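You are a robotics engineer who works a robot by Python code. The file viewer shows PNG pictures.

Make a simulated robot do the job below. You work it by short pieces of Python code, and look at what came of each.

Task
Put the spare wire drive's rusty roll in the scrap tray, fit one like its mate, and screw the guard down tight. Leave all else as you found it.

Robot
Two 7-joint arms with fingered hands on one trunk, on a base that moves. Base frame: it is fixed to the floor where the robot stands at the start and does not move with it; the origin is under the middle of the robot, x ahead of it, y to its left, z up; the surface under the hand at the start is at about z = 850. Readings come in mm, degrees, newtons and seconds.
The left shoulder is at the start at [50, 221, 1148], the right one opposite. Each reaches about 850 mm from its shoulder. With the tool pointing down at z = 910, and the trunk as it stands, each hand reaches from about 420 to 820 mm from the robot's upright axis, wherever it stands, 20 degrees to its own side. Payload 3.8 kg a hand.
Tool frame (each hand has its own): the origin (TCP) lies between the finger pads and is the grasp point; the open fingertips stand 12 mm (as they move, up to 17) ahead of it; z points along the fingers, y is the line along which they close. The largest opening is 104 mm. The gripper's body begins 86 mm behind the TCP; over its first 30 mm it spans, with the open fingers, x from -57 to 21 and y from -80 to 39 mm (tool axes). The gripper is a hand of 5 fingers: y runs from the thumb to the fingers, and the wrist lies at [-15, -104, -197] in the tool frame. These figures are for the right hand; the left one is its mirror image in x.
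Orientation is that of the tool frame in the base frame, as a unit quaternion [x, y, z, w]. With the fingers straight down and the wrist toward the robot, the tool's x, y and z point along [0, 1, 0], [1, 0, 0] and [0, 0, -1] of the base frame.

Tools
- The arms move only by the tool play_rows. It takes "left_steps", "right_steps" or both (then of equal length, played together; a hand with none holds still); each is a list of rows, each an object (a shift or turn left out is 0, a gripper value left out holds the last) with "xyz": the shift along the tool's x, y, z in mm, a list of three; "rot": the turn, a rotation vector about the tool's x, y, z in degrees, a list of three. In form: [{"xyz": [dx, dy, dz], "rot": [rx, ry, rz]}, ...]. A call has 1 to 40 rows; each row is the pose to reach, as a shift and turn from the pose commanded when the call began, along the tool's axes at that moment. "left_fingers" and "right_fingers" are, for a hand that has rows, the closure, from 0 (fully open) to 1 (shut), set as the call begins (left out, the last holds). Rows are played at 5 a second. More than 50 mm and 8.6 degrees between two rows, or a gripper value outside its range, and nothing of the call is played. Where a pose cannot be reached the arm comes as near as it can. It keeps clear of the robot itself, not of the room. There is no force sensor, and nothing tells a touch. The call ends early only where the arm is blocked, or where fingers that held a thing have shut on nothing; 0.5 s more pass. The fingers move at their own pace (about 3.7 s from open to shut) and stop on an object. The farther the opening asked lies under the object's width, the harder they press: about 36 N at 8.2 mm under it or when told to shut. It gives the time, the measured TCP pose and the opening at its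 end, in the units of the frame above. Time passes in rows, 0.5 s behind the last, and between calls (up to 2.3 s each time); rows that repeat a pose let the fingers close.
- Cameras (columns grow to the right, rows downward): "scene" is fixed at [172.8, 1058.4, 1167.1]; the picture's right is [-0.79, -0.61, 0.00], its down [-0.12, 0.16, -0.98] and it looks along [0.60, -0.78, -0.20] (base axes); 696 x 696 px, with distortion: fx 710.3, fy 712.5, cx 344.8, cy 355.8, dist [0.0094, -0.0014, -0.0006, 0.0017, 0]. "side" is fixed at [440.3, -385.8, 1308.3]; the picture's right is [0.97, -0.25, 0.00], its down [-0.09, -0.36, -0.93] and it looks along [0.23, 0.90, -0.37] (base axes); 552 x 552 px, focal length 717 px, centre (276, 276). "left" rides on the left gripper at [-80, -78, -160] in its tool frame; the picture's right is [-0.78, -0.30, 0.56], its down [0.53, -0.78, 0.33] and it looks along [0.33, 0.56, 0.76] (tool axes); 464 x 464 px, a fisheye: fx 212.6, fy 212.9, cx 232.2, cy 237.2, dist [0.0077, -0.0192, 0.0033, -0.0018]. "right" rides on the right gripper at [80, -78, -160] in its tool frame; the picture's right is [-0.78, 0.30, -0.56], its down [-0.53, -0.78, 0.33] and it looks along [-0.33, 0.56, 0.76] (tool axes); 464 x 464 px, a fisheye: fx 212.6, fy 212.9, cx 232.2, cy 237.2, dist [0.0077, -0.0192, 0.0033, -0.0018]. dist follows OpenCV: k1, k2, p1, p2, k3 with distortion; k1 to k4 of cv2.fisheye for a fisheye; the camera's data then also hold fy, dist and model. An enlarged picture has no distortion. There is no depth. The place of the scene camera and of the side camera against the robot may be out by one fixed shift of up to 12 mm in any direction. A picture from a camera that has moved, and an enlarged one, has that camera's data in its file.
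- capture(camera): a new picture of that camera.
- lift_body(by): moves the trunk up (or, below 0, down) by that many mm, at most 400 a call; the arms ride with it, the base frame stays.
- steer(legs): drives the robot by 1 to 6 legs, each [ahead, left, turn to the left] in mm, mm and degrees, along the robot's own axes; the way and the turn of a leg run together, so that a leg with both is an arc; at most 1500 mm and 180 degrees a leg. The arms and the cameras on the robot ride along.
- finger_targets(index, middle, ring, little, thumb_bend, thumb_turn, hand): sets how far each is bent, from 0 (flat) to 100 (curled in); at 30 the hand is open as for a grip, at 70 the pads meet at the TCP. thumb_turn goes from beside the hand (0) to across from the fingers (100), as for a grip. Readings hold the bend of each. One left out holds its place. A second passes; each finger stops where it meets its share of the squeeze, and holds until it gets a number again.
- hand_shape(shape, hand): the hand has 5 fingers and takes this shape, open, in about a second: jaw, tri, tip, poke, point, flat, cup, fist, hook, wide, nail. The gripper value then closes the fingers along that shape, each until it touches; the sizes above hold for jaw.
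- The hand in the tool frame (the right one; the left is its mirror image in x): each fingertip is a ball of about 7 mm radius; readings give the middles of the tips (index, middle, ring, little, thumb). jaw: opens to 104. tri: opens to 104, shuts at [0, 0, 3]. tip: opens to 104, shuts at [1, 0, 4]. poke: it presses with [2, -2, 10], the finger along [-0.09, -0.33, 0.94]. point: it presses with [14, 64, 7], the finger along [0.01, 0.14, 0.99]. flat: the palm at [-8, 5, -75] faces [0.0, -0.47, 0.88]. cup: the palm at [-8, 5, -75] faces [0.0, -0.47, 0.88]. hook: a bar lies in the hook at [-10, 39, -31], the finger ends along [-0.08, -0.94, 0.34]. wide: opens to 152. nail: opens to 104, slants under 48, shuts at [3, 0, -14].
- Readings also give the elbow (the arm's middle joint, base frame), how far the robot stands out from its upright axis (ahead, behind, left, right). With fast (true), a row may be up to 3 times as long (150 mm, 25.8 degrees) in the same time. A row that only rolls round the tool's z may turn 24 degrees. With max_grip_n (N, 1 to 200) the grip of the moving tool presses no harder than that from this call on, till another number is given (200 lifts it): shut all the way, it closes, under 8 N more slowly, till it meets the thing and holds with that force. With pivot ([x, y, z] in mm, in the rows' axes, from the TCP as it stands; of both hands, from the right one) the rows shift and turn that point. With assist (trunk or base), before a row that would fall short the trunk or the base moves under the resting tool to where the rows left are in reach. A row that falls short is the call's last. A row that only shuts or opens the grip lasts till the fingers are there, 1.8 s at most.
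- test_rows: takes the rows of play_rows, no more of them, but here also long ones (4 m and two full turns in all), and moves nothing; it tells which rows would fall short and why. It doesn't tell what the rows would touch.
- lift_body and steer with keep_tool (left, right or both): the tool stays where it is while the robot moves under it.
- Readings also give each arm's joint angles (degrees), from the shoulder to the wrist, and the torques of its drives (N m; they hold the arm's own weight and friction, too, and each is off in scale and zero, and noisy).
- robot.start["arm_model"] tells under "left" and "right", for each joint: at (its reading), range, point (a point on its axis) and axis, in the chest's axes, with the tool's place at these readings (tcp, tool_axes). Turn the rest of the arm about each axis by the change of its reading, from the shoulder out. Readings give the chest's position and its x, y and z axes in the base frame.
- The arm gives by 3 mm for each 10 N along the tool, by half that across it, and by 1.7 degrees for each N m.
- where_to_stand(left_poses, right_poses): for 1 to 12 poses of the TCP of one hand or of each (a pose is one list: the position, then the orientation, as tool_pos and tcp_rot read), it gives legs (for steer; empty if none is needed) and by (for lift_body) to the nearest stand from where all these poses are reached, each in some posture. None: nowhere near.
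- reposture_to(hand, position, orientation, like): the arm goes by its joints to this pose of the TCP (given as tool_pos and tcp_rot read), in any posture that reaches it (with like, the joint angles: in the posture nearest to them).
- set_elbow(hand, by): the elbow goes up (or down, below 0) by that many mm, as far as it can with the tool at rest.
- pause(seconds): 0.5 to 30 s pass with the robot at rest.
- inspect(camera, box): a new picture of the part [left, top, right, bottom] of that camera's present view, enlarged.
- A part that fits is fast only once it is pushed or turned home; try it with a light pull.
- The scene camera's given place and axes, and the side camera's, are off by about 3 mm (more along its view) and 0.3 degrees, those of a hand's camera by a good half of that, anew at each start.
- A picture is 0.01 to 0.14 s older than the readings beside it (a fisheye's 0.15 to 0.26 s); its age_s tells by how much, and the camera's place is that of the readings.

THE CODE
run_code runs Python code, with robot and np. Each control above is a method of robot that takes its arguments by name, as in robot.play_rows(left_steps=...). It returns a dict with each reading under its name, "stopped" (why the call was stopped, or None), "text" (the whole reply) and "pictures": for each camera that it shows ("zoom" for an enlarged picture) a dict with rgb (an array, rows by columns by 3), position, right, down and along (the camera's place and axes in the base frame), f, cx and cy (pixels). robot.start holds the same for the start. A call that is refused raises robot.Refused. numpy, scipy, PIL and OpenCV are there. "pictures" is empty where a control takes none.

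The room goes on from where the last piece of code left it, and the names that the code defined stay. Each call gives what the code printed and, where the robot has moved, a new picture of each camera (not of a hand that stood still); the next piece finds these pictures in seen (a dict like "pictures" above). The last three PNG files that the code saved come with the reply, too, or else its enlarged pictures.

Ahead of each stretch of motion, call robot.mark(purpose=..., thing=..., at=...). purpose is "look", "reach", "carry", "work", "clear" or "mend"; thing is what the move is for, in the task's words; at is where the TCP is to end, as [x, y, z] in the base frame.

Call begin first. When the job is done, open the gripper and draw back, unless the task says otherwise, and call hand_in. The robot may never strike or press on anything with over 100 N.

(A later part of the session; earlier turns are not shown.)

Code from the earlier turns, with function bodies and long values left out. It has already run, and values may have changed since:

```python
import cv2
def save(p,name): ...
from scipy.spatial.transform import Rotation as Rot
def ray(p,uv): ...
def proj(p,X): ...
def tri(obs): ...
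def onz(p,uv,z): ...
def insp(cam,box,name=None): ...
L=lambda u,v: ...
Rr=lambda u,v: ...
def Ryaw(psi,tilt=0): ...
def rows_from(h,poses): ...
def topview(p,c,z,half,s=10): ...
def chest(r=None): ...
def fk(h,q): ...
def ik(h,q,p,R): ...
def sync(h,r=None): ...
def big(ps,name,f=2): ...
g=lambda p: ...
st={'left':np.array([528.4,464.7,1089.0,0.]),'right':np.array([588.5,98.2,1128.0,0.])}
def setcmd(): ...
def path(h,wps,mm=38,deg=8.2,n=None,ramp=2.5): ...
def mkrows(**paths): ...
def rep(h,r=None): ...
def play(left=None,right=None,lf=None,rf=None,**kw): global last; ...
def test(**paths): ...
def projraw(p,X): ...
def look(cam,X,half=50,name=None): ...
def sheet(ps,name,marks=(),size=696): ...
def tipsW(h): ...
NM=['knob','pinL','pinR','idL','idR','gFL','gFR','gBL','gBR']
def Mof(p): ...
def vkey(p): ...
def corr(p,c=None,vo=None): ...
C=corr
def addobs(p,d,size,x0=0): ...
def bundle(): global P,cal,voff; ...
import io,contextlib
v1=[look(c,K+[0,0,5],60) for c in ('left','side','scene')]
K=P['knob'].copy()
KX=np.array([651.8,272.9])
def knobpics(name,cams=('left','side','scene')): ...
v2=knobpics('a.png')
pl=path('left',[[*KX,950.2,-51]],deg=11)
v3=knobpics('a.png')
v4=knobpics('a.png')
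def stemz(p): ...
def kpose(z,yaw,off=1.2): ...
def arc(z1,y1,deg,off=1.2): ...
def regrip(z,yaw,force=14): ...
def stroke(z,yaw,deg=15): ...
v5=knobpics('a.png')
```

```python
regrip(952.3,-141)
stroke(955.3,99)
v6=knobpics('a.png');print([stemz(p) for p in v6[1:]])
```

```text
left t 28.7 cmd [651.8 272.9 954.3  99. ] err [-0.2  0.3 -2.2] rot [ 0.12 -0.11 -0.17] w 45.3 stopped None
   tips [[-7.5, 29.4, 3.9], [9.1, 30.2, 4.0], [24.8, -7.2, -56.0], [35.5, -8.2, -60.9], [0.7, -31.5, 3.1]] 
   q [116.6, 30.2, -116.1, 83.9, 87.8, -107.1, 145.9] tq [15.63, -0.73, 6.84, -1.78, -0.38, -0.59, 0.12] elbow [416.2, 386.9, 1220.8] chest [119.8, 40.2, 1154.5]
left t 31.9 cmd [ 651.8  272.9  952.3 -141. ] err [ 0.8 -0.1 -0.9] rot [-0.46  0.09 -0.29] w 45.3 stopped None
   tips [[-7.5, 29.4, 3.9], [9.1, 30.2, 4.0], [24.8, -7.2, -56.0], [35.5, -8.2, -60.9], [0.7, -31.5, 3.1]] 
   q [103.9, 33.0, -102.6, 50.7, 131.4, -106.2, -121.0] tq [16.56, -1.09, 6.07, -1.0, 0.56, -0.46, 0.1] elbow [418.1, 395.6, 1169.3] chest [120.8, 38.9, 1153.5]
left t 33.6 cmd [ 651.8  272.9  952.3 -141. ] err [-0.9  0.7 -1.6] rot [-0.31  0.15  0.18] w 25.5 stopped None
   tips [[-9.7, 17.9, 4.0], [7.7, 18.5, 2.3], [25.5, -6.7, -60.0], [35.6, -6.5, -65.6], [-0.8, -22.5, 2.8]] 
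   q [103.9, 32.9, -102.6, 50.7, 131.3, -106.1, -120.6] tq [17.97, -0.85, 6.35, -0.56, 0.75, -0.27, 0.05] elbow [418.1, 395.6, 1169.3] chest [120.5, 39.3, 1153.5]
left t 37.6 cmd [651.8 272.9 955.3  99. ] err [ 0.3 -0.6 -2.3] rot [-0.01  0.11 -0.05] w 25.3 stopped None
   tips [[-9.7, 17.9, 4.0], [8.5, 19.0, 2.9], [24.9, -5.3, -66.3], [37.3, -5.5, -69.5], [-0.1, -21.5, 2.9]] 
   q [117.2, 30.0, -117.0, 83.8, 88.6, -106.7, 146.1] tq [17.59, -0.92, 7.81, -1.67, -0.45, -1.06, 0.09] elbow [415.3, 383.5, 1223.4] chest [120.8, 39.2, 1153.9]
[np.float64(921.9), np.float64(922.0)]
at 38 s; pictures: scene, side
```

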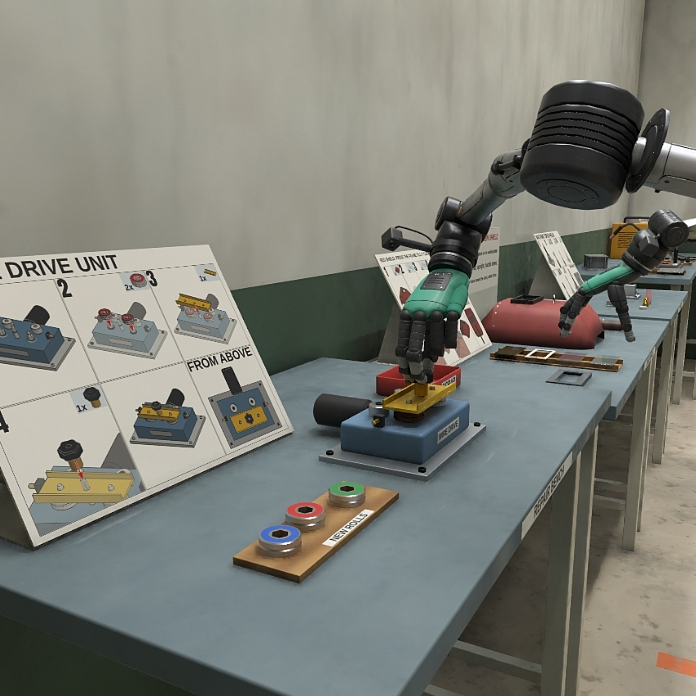

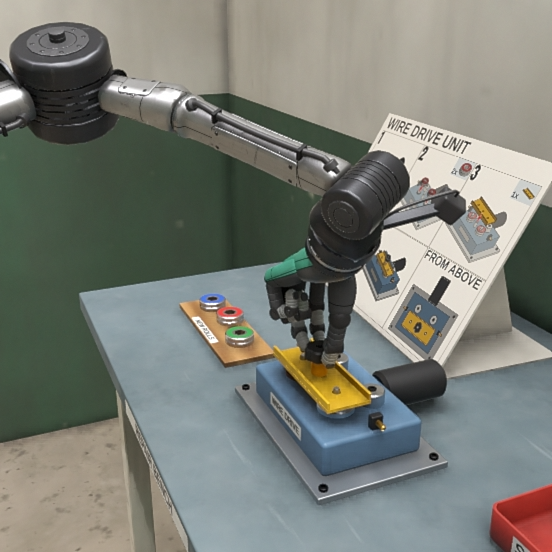

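View /workdir/runs/start0/a.png

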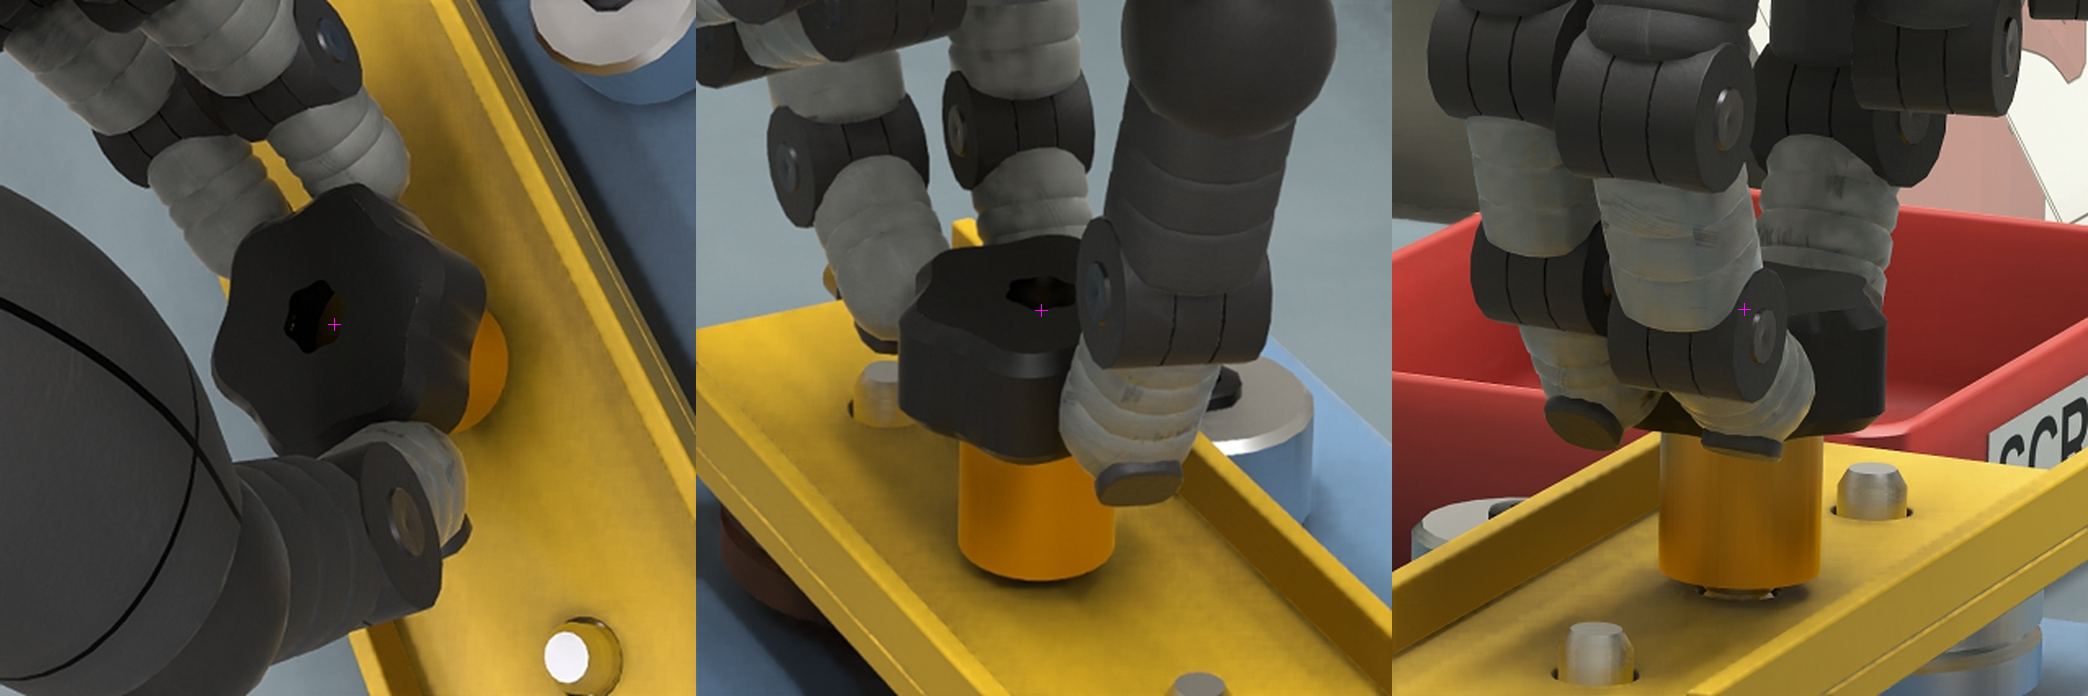

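```python
regrip(953.0,-141)
stroke(956.5,99)
v7=knobpics('a.png');print([stemz(p) for p in v7[1:]])
```

```text
left t 39.3 cmd [651.8 272.9 955.3  99. ] err [-1.6  1.2 -1.9] rot [ 0.11  0.01 -0.05] w 45.3 stopped None
   tips [[-8.2, 30.3, 4.6], [8.4, 30.0, 4.3], [24.8, -7.7, -57.1], [36.2, -8.5, -61.1], [0.4, -30.4, 3.5]] 
   q [117.4, 30.1, -117.0, 83.9, 88.6, -106.8, 145.9] tq [15.67, -1.44, 6.86, -1.79, -0.4, -0.63, 0.07] elbow [415.9, 383.6, 1222.9] chest [121.5, 39.7, 1153.5]
left t 42.6 cmd [ 651.8  272.9  953.  -141. ] err [ 0.1 -0.1 -0.7] rot [-0.4  -0.32 -0.18] w 45.1 stopped None
   tips [[-8.2, 30.3, 4.6], [8.4, 30.0, 4.3], [25.6, -7.2, -55.8], [36.2, -8.5, -61.1], [0.4, -30.4, 3.5]] 
   q [104.3, 32.9, -103.5, 50.9, 131.9, -105.7, -121.1] tq [17.22, -0.97, 6.0, -1.16, 0.58, -0.48, 0.09] elbow [419.9, 392.1, 1169.4] chest [121.7, 39.3, 1153.3]
left t 44.3 cmd [ 651.8  272.9  953.  -141. ] err [-0.2  0.3 -0.7] rot [-0.1  -0.21  0.18] w 24.3 stopped None
   tips [[-8.9, 19.0, 4.9], [9.0, 18.9, 4.5], [25.2, -6.6, -60.7], [36.2, -7.4, -67.0], [-0.1, -22.0, 2.5]] 
   q [104.4, 32.9, -103.5, 51.0, 131.8, -105.7, -120.7] tq [17.62, -0.91, 6.35, -1.07, 0.6, -0.27, 0.08] elbow [419.9, 392.1, 1169.4] chest [121.5, 39.7, 1153.3]
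left t 48.3 cmd [651.8 272.9 956.5  99. ] err [-0.9  0.1 -2.5] rot [0.21 0.25 0.18] w 22.5 stopped None
   tips [[-9.3, 18.8, 5.7], [9.0, 18.9, 4.5], [24.6, -4.5, -66.4], [37.0, -6.2, -71.0], [0.1, -21.9, 3.4]] 
   q [117.0, 30.3, -116.2, 83.9, 88.2, -107.4, 145.9] tq [18.41, -1.3, 8.24, -2.93, -1.05, -0.84, 0.22] elbow [419.1, 384.5, 1220.6] chest [121.8, 39.4, 1152.9]
[np.float64(922.95), np.float64(923.05)]
at 48 s; pictures: scene, left, side
```

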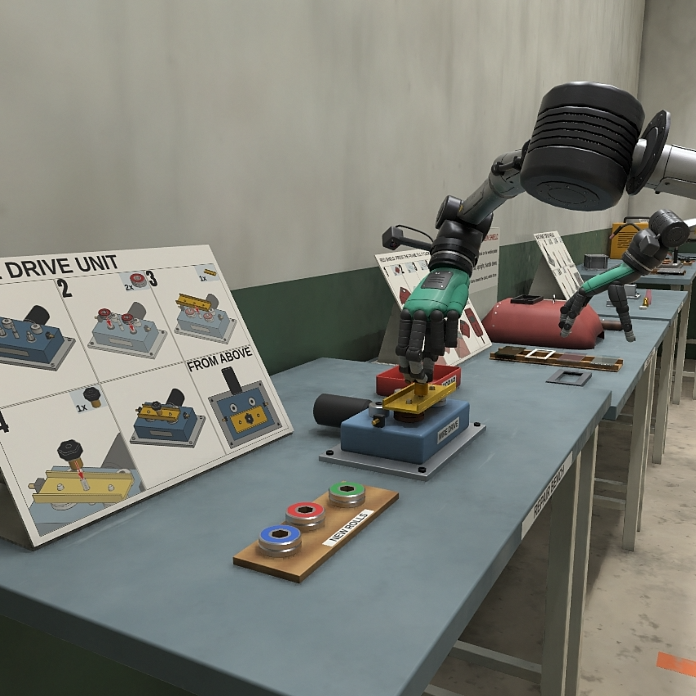

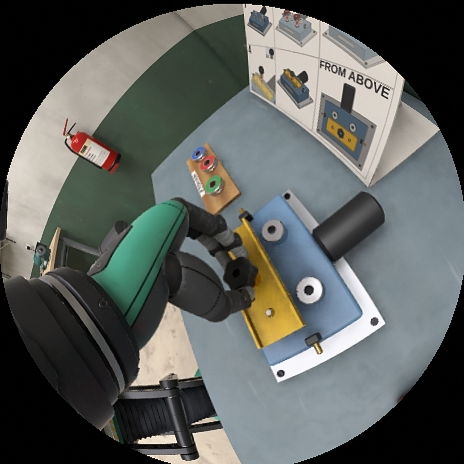

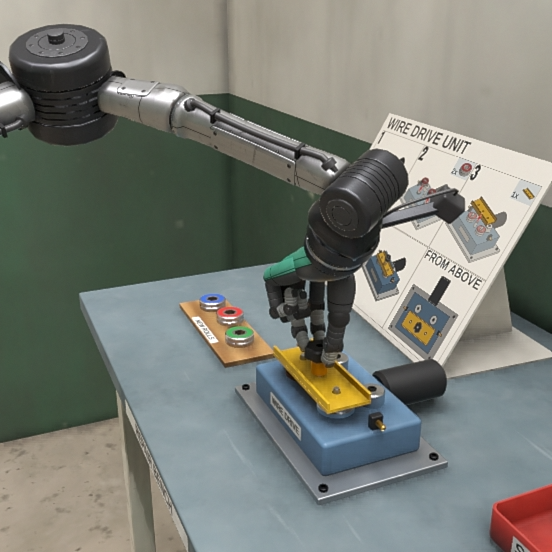

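View /workdir/runs/start0/a.png

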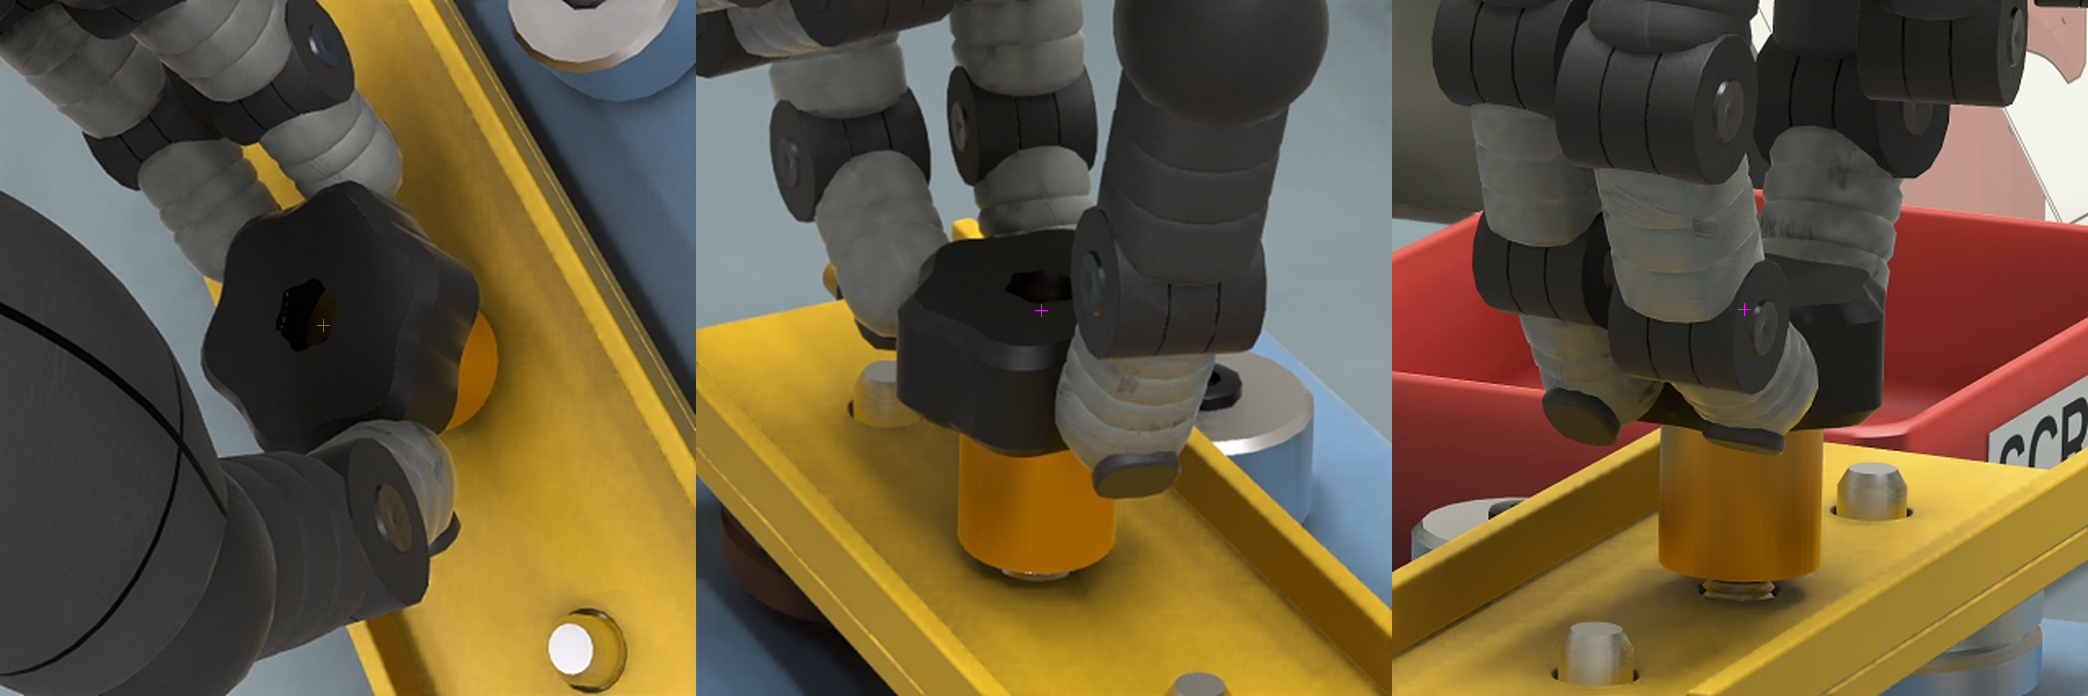

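```python
zs=923.0;nst=4
for i in range(2):
    with contextlib.redirect_stdout(io.StringIO()):
        regrip(zs+31.0,-141)
    stroke(zs+34.5,99);nst+=1
    v7=knobpics('a.png');zz=[stemz(p) for p in v7[1:]];print(nst,zz)
    d=np.mean(zz)-zs;zs=np.mean(zz)
    if not 0.5<d<1.2: break
```

```text
left t 58.9 cmd [651.8 272.9 957.5  99. ] err [ 0.  -0.1 -1.8] rot [0.11 0.12 0.06] w 24.9 stopped None
   tips [[-9.0, 17.4, 4.3], [9.1, 17.3, 3.4], [26.3, -3.2, -66.3], [36.6, -6.7, -70.5], [-0.6, -22.3, 2.4]] 
   q [118.1, 30.1, -117.2, 84.1, 89.1, -107.0, 146.0] tq [18.55, -1.36, 8.89, -2.29, -0.75, -0.89, 0.16] elbow [414.8, 384.0, 1224.3] chest [121.7, 40.3, 1151.2]
5 [np.float64(923.65), np.float64(924.0)]
left t 69.5 cmd [651.8  272.9  958.33  99.  ] err [-1.    0.8  -1.83] rot [-0.08 -0.47 -0.4 ] w 23.8 stopped None
   tips [[-8.9, 17.7, 4.0], [8.2, 17.8, 3.4], [24.8, -5.1, -66.1], [36.7, -4.6, -71.0], [-1.6, -21.2, 3.5]] 
   q [118.1, 30.4, -117.4, 84.5, 88.8, -106.4, 146.1] tq [17.28, -0.82, 7.71, -2.94, -1.03, -0.75, 0.2] elbow [416.4, 385.3, 1227.7] chest [120.8, 40.0, 1152.7]
6 [np.float64(924.55), np.float64(924.75)]
at 70 s; pictures: scene, side
```

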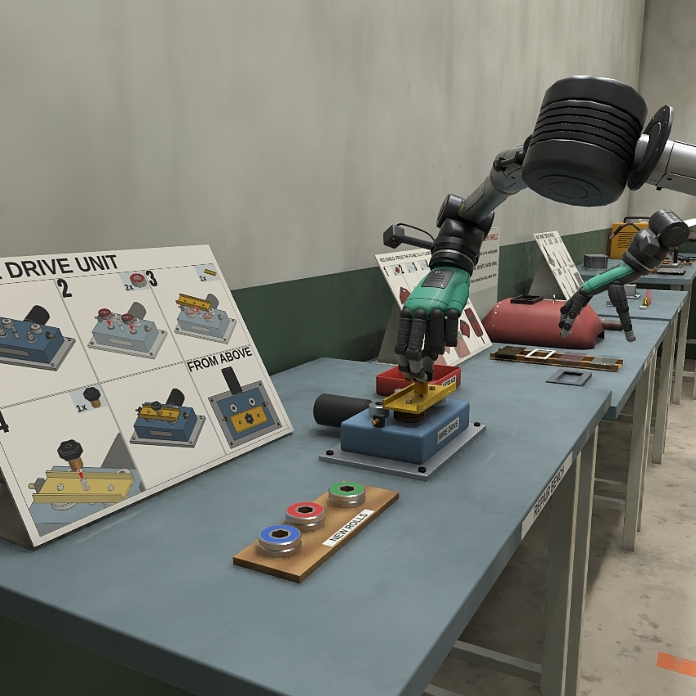

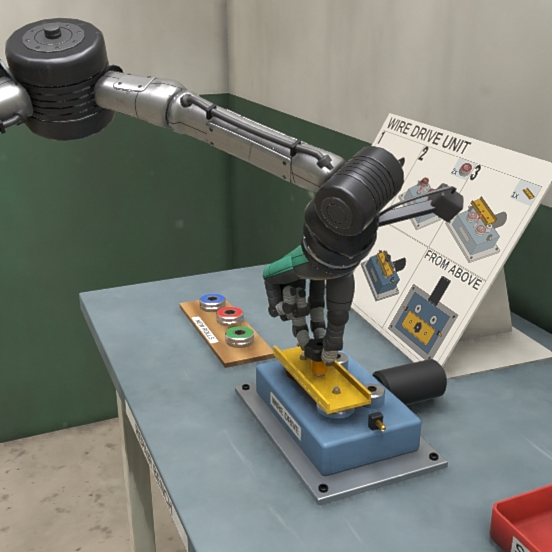

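View /workdir/runs/start0/a.png

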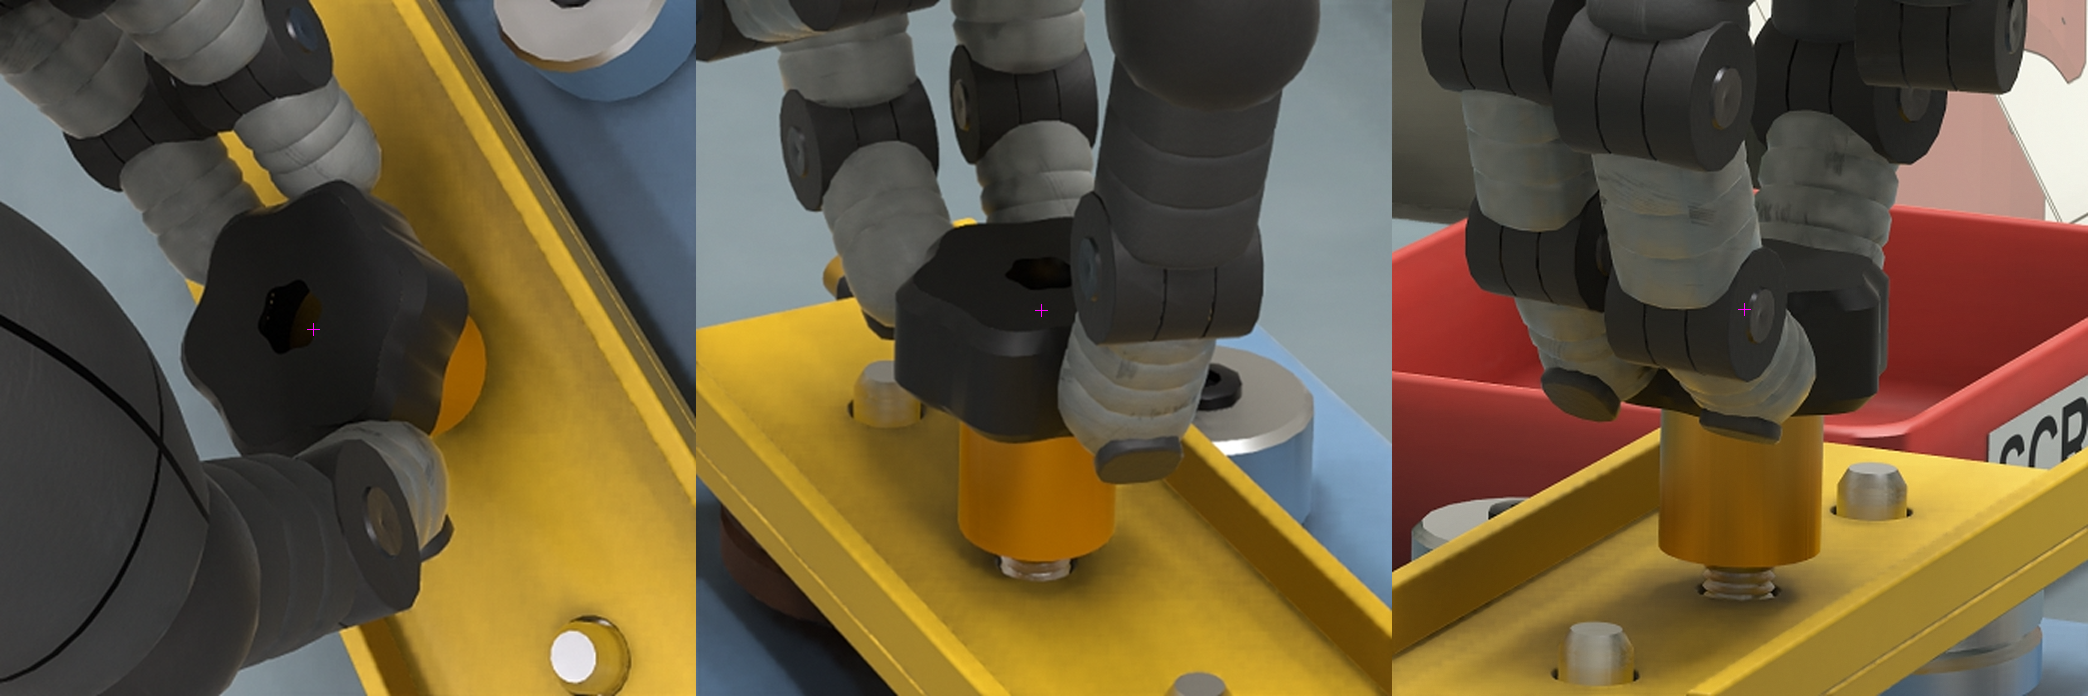

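```python
for i in range(3):
    with contextlib.redirect_stdout(io.StringIO()):
        regrip(zs+31.0,-147)
    stroke(zs+34.5,99);nst+=1
    v7=knobpics('a.png');zz=[stemz(p) for p in v7[1:]];print(nst,zz)
    d=np.mean(zz)-zs;zs=np.mean(zz)
    if not 0.55<d<1.15: break
```

```text
left t 80.3 cmd [651.8  272.9  959.15  99.  ] err [ 0.4   0.3  -0.45] rot [0.11 0.12 0.4 ] w 25.2 stopped None
   tips [[-9.3, 18.6, 3.1], [8.9, 19.0, 4.0], [25.6, -3.9, -66.2], [37.3, -6.3, -70.3], [0.1, -21.2, 3.0]] 
   q [118.1, 29.5, -118.1, 83.3, 89.7, -106.4, 145.8] tq [15.47, -1.25, 7.09, -2.05, -0.48, -0.67, 0.06] elbow [417.7, 380.9, 1230.8] chest [119.7, 38.8, 1154.7]
7 [np.float64(928.3), np.float64(928.05)]
at 80 s; pictures: scene, side
```

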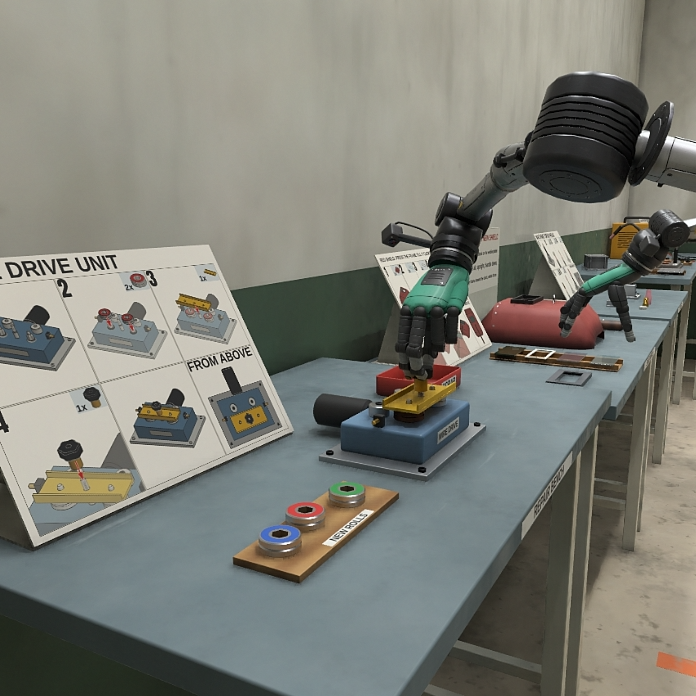

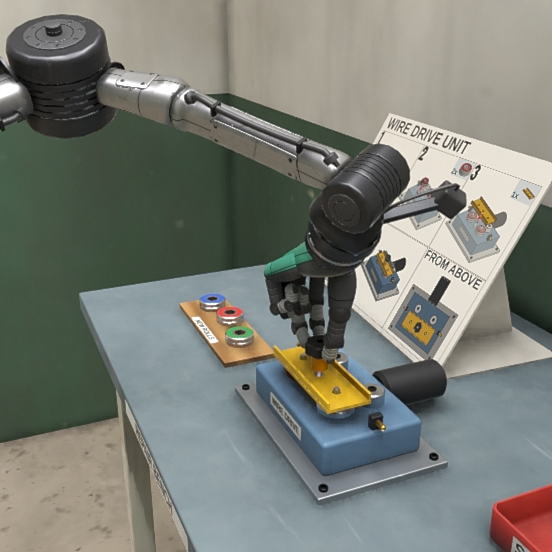

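View /workdir/runs/start0/a.png

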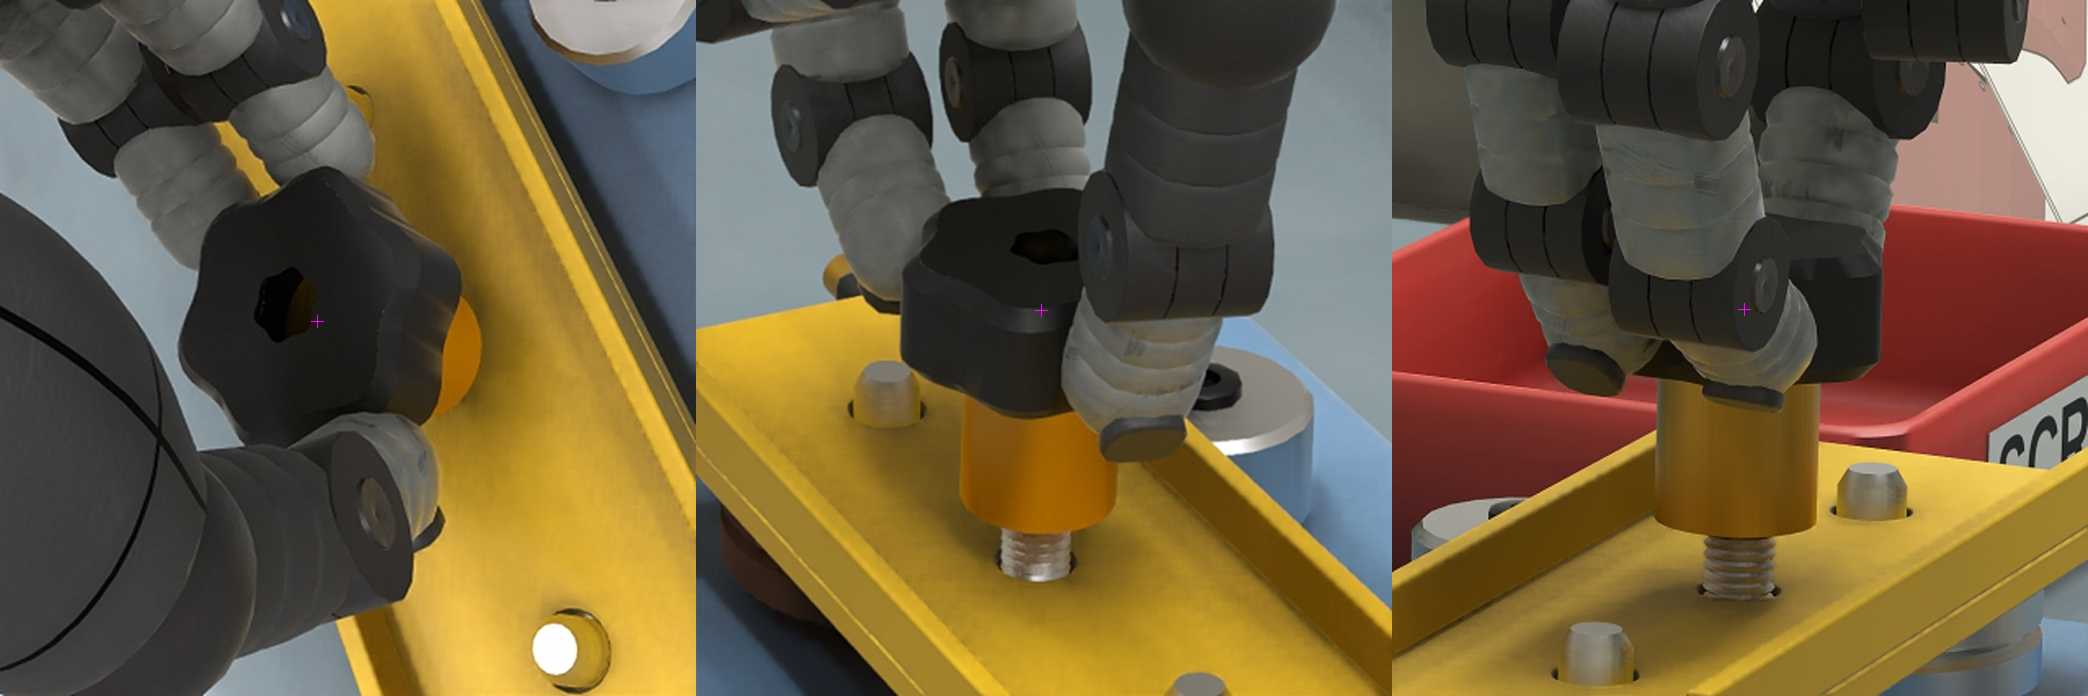

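```python
KB=np.array([535,320.])
robot.mark(purpose='carry',thing='guard knob',at=[*KB,880])
p1=path('left',[[*KX,978,99],[*(KX+[-6,2]),995,97],[570,305,975,52],[*KB,905,30],[*KB,886,30]],mm=20,deg=8)
p1=np.vstack([p1,[*KB,882.5,30],[*KB,880.2,30]])
print(p1);test(left=p1)
```

```text
[[651.8  272.9  966.67  99.  ]
 [651.5  273.   981.7   98.9 ]
 [642.53 276.07 994.82  95.57]
 [628.83 281.33 992.86  88.04]
 [616.17 286.32 990.35  80.52]
 [603.84 291.24 987.41  73.  ]
 [591.68 296.13 983.95  65.47]
 [579.59 301.04 979.66  57.95]
 [567.46 306.06 973.18  50.43]
 [556.04 310.91 959.69  43.3 ]
 [546.92 314.83 943.73  37.56]
 [539.69 317.96 926.67  32.98]
 [535.2  319.91 908.56  30.13]
 [535.   320.   893.52  30.  ]
 [535.   320.   886.    30.  ]
 [535.   320.   882.5   30.  ]
 [535.   320.   880.2   30.  ]]
every row is in reach
left fingertips at the last pose, as now bent (base frame): [[556.0, 322.0, 877.0], [547.0, 337.0, 876.0], [519.0, 340.0, 946.0], [511.0, 349.0, 951.0], [517.0, 310.0, 877.0]]
at 80 s; pictures: scene, side
```

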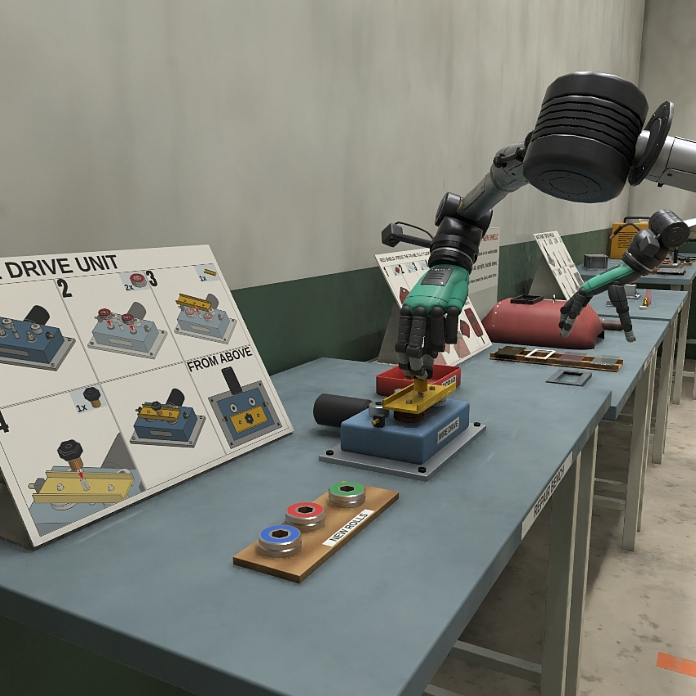

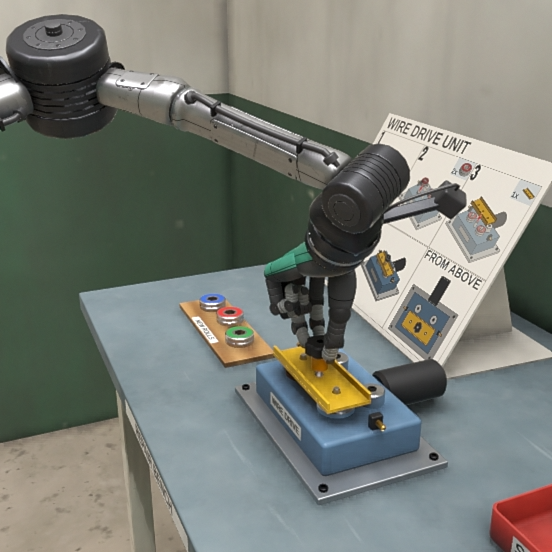

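```python
p1=np.vstack([[*KX,963,99],[*KX,969,99],[*KX,977,99],[*KX,987,99],p1[2:]])
play(left=p1)
v8=[look(c,[*KB,868],40) for c in ('left','side','scene')];sheet(v8,'a.png',[[*KB,850],[*KB,882]])
```

```text
left t 84.6 cmd [535.  320.  880.2  30. ] err [-1.8  0.8 -1.2] rot [0.11 0.2  0.25] w 25.2 stopped None
   tips [[-7.6, 19.0, 3.6], [7.5, 19.3, 4.7], [25.6, -3.9, -66.2], [37.3, -6.3, -70.3], [0.1, -21.2, 3.0]] 
   q [116.0, 76.8, -123.4, 136.6, 43.3, -79.1, 98.3] tq [7.92, -3.42, 7.37, 0.82, -0.71, -0.06, 0.1] elbow [251.4, 539.1, 1160.5] chest [121.6, 39.8, 1154.1]
at 85 s; pictures: scene, left, side
```

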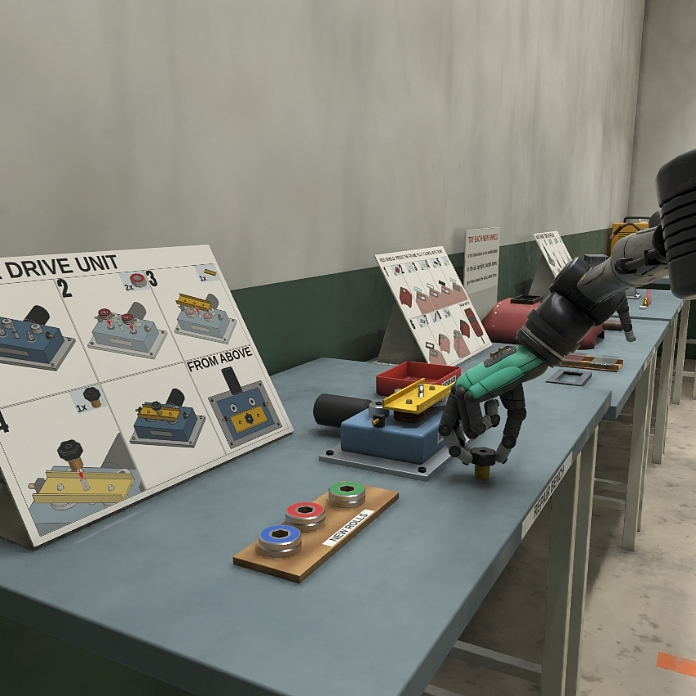

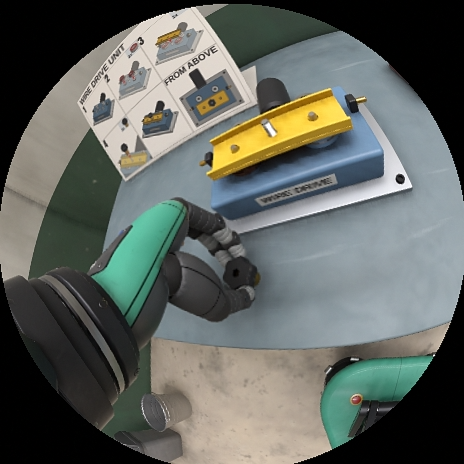

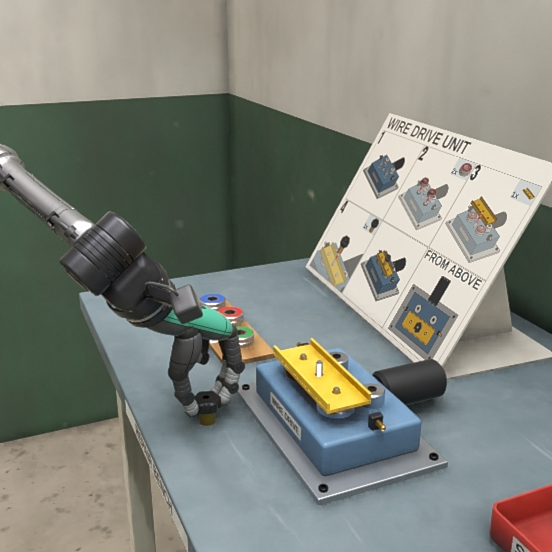

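View /workdir/runs/start0/a.png

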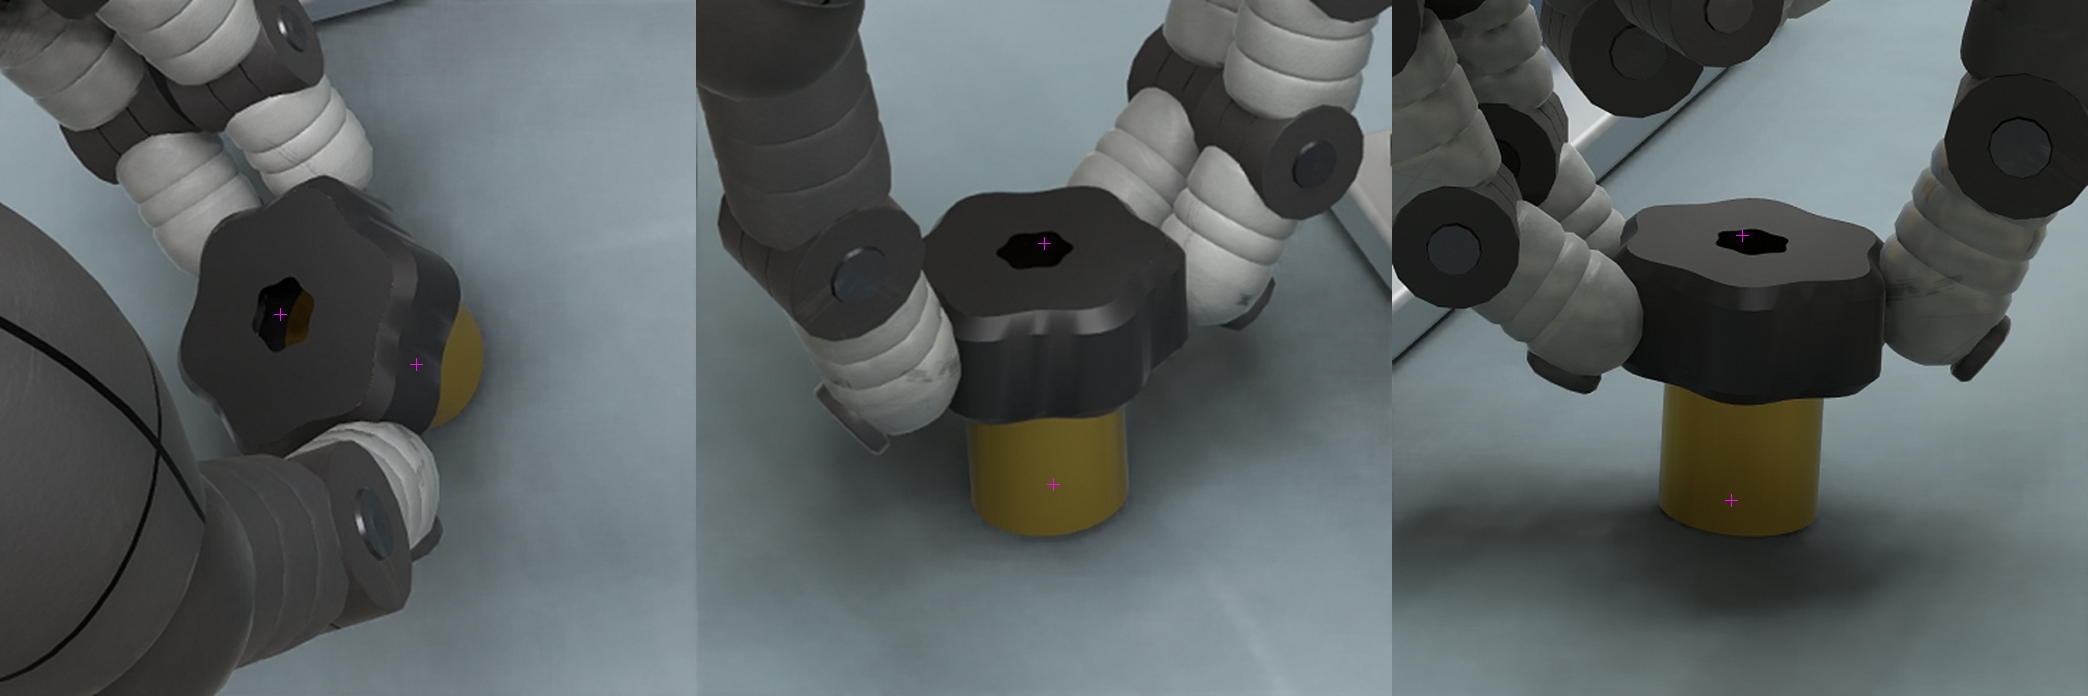

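```python
LW=np.array([620,470,980,-42.])
robot.mark(purpose='clear',thing='guard knob',at=[*KB,880])
play(left=[st['left']],lf=0.52)
v8=[look(c,[*KB,868],40) for c in ('left','side','scene')];sheet(v8,'a.png',[[*KB,850],[*KB,882]])
c1=look('left',K+[0,0,-30],75);c1['st']=st['left']+[-.6,.2,-.8,0]
sheet([c1],'b.png',[P[n] for n in NM],928)
pl=path('left',[[*KB,915,28],[555,390,965,-5],LW]);pr=path('right',[[628,110,990,9],[648,255,975,9],[K[0],K[1],955,9]])
print(len(pl),len(pr));test(left=pl,right=pr)
```

```text
left t 86.3 cmd [535.  320.  880.2  30. ] err [-1.6  0.8 -1.1] rot [0.11 0.2  0.25] w 49.2 stopped None
   tips [[-8.9, 31.9, 3.6], [8.3, 32.3, 3.9], [24.8, -7.4, -56.1], [35.9, -8.5, -64.1], [-0.3, -33.2, 3.3]] 
   q [116.0, 76.8, -123.4, 136.6, 43.3, -79.1, 98.3] tq [7.97, -2.4, 7.03, 1.07, -0.69, -0.11, 0.1] elbow [252.2, 538.0, 1162.0] chest [121.6, 39.8, 1154.1]
12 17
every row is in reach
left fingertips at the last pose, as now bent (base frame): [[638.0, 442.0, 976.0], [649.0, 455.0, 976.0], [631.0, 493.0, 1036.0], [637.0, 503.0, 1043.0], [595.0, 492.0, 977.0]]
right fingertips at the last pose, as now bent (base frame): [[707.0, 288.0, 952.0], [711.0, 271.0, 951.0], [714.0, 254.0, 955.0], [714.0, 239.0, 974.0], [593.0, 263.0, 953.0]]
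at 86 s; pictures: scene, left, side, b.png
```

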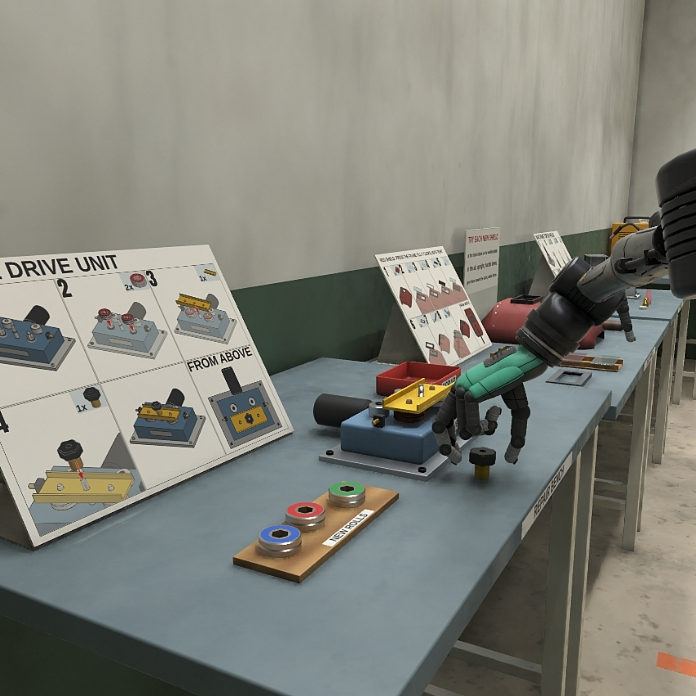

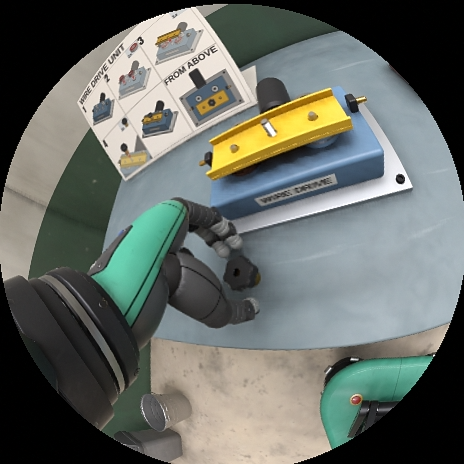

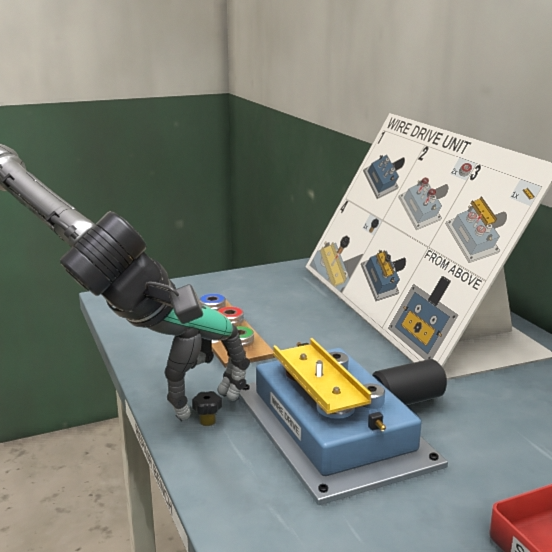

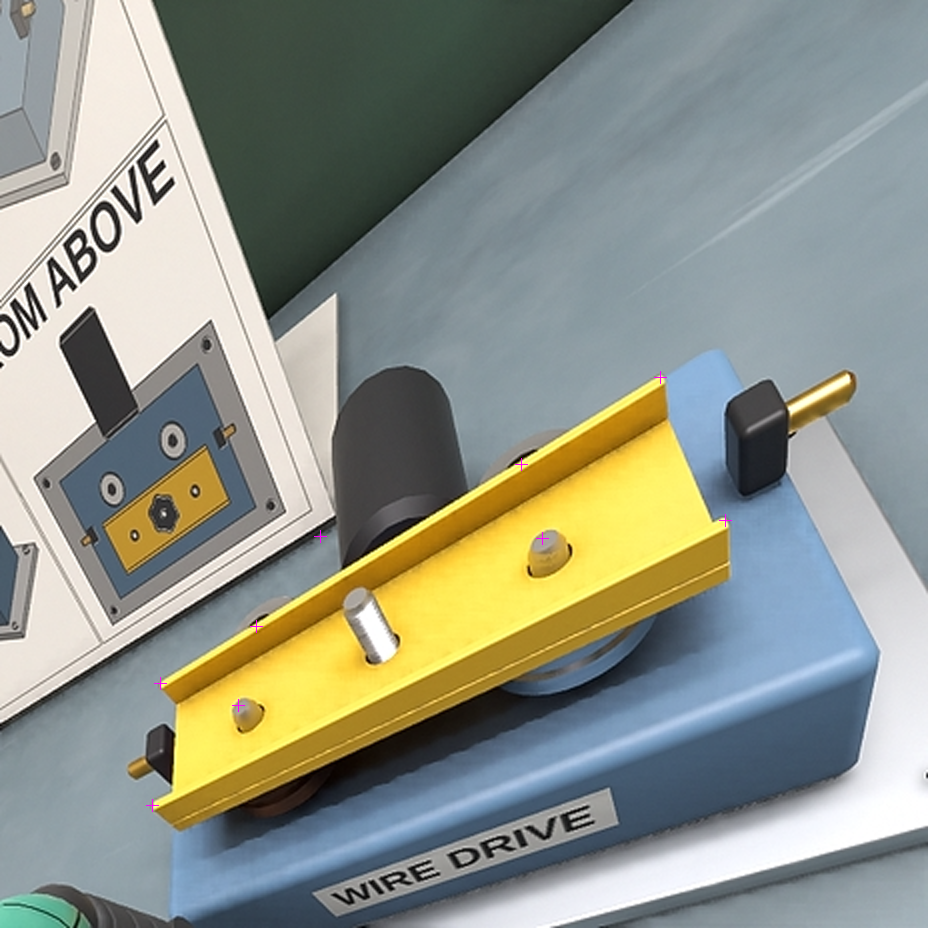

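View /workdir/runs/start0/a.png

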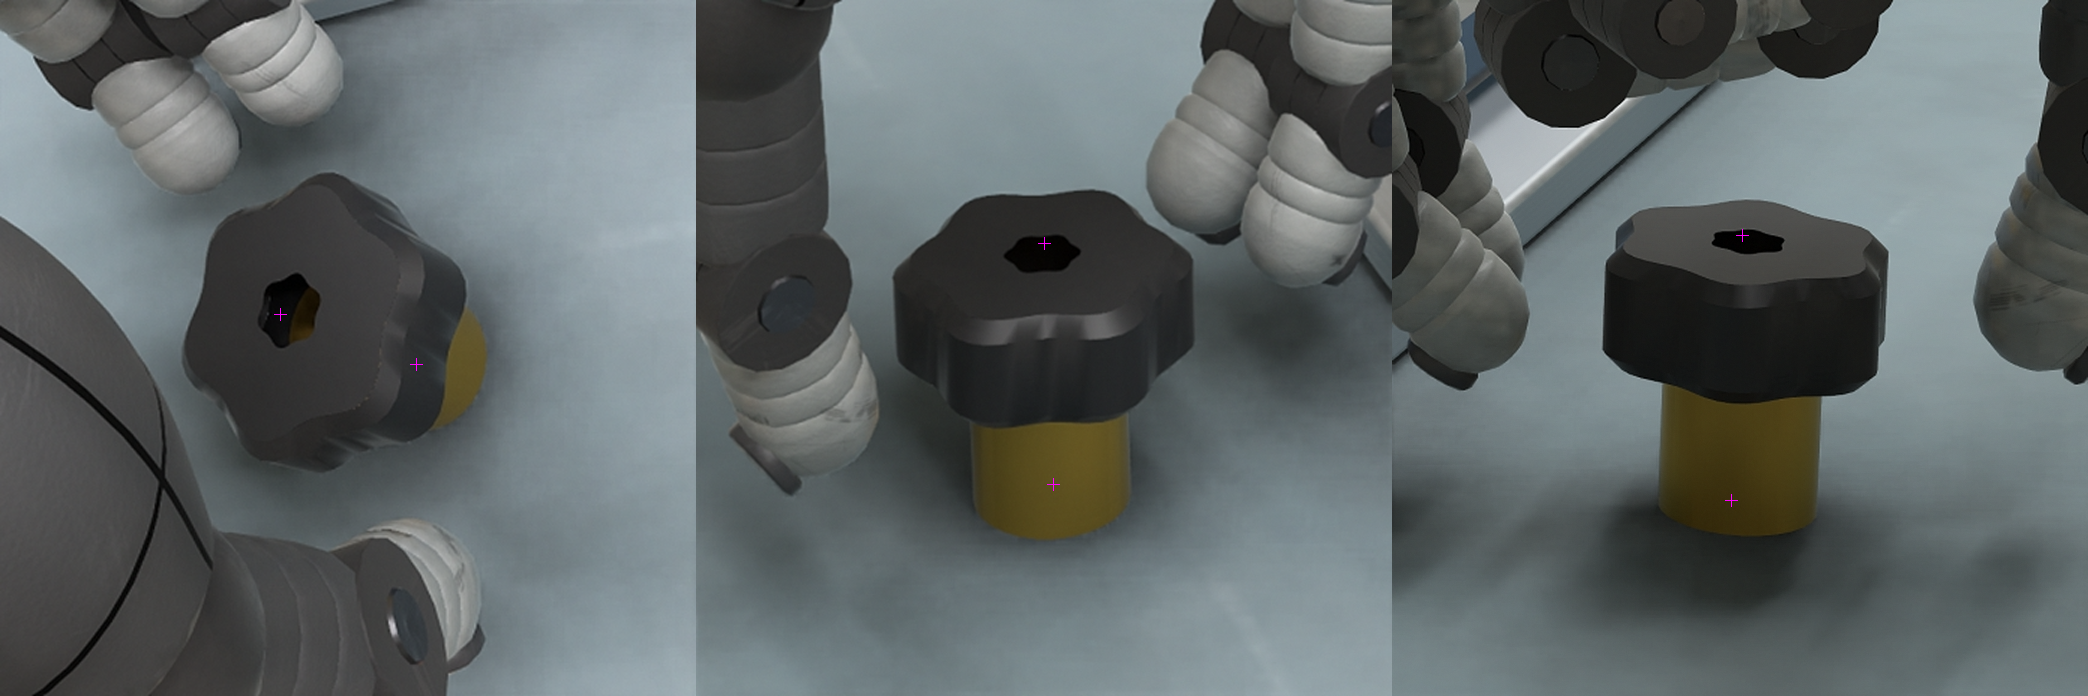

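```python
addobs(c1,dict(pinL=(241,706),pinR=(544,539),stud=(357,597)),928)
g0=[look(c,K+[0,0,-30],60) for c in ('side','scene')]
robot.mark(purpose='reach',thing='guard',at=[K[0],K[1],955])
last=robot.hand_shape(shape='tri',hand='right')
pl=np.vstack([[*KB,890,30],pl[1:]]) if pl[0][2]>900 else pl
print(pl[:4])
play(left=pl,right=pr,lf=0.47,rf=0.35)
last=robot.pause(seconds=0.5)
g1=[look(c,K+[0,0,-25],70) for c in ('right','left','scene')];sheet(g1,'a.png',[P[n] for n in NM[1:]]+list(tipsW('right')[[0,1,4]]))
```

```text
[[535.   320.   894.05  29.67]
 [535.26 321.19 921.53  26.76]
 [538.68 335.73 939.05  19.29]
 [542.93 352.31 949.55  11.81]]
left t 91.0 cmd [620. 470. 980. -42.] err [-1.  -0.4 -2.1] rot [-0.05  0.1   0.16] w 53.8 stopped None
   tips [[-9.4, 34.3, 3.8], [8.7, 34.6, 3.6], [25.3, -7.9, -55.0], [35.2, -8.6, -61.3], [0.5, -35.7, 2.8]] 
   q [122.7, 82.7, -112.8, 87.7, 117.1, -63.2, -42.9] tq [9.39, -5.84, 8.61, -0.28, 0.52, 0.53, 0.12] elbow [221.3, 544.2, 1165.9] chest [121.2, 40.8, 1154.1]
right t 91.0 cmd [651.31 272.91 955.     9.  ] err [ 0.99 -0.21 -0.3 ] rot [-0.09  0.07  0.08] w 66.5 stopped None
   tips [[9.6, 41.1, 3.9], [-9.2, 40.8, 3.8], [-24.8, -7.7, -55.3], [-35.8, -7.4, -60.7], [-0.2, -42.5, 3.0]] 
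   q [98.5, -17.5, -89.9, 56.1, -123.8, 75.2, -111.0] tq [14.26, 0.38, 5.73, 0.24, -0.7, -0.27, 0.09] elbow [427.3, -67.4, 1153.0] chest [121.2, 40.8, 1154.1]
at 92 s; pictures: scene, right, left, side
```

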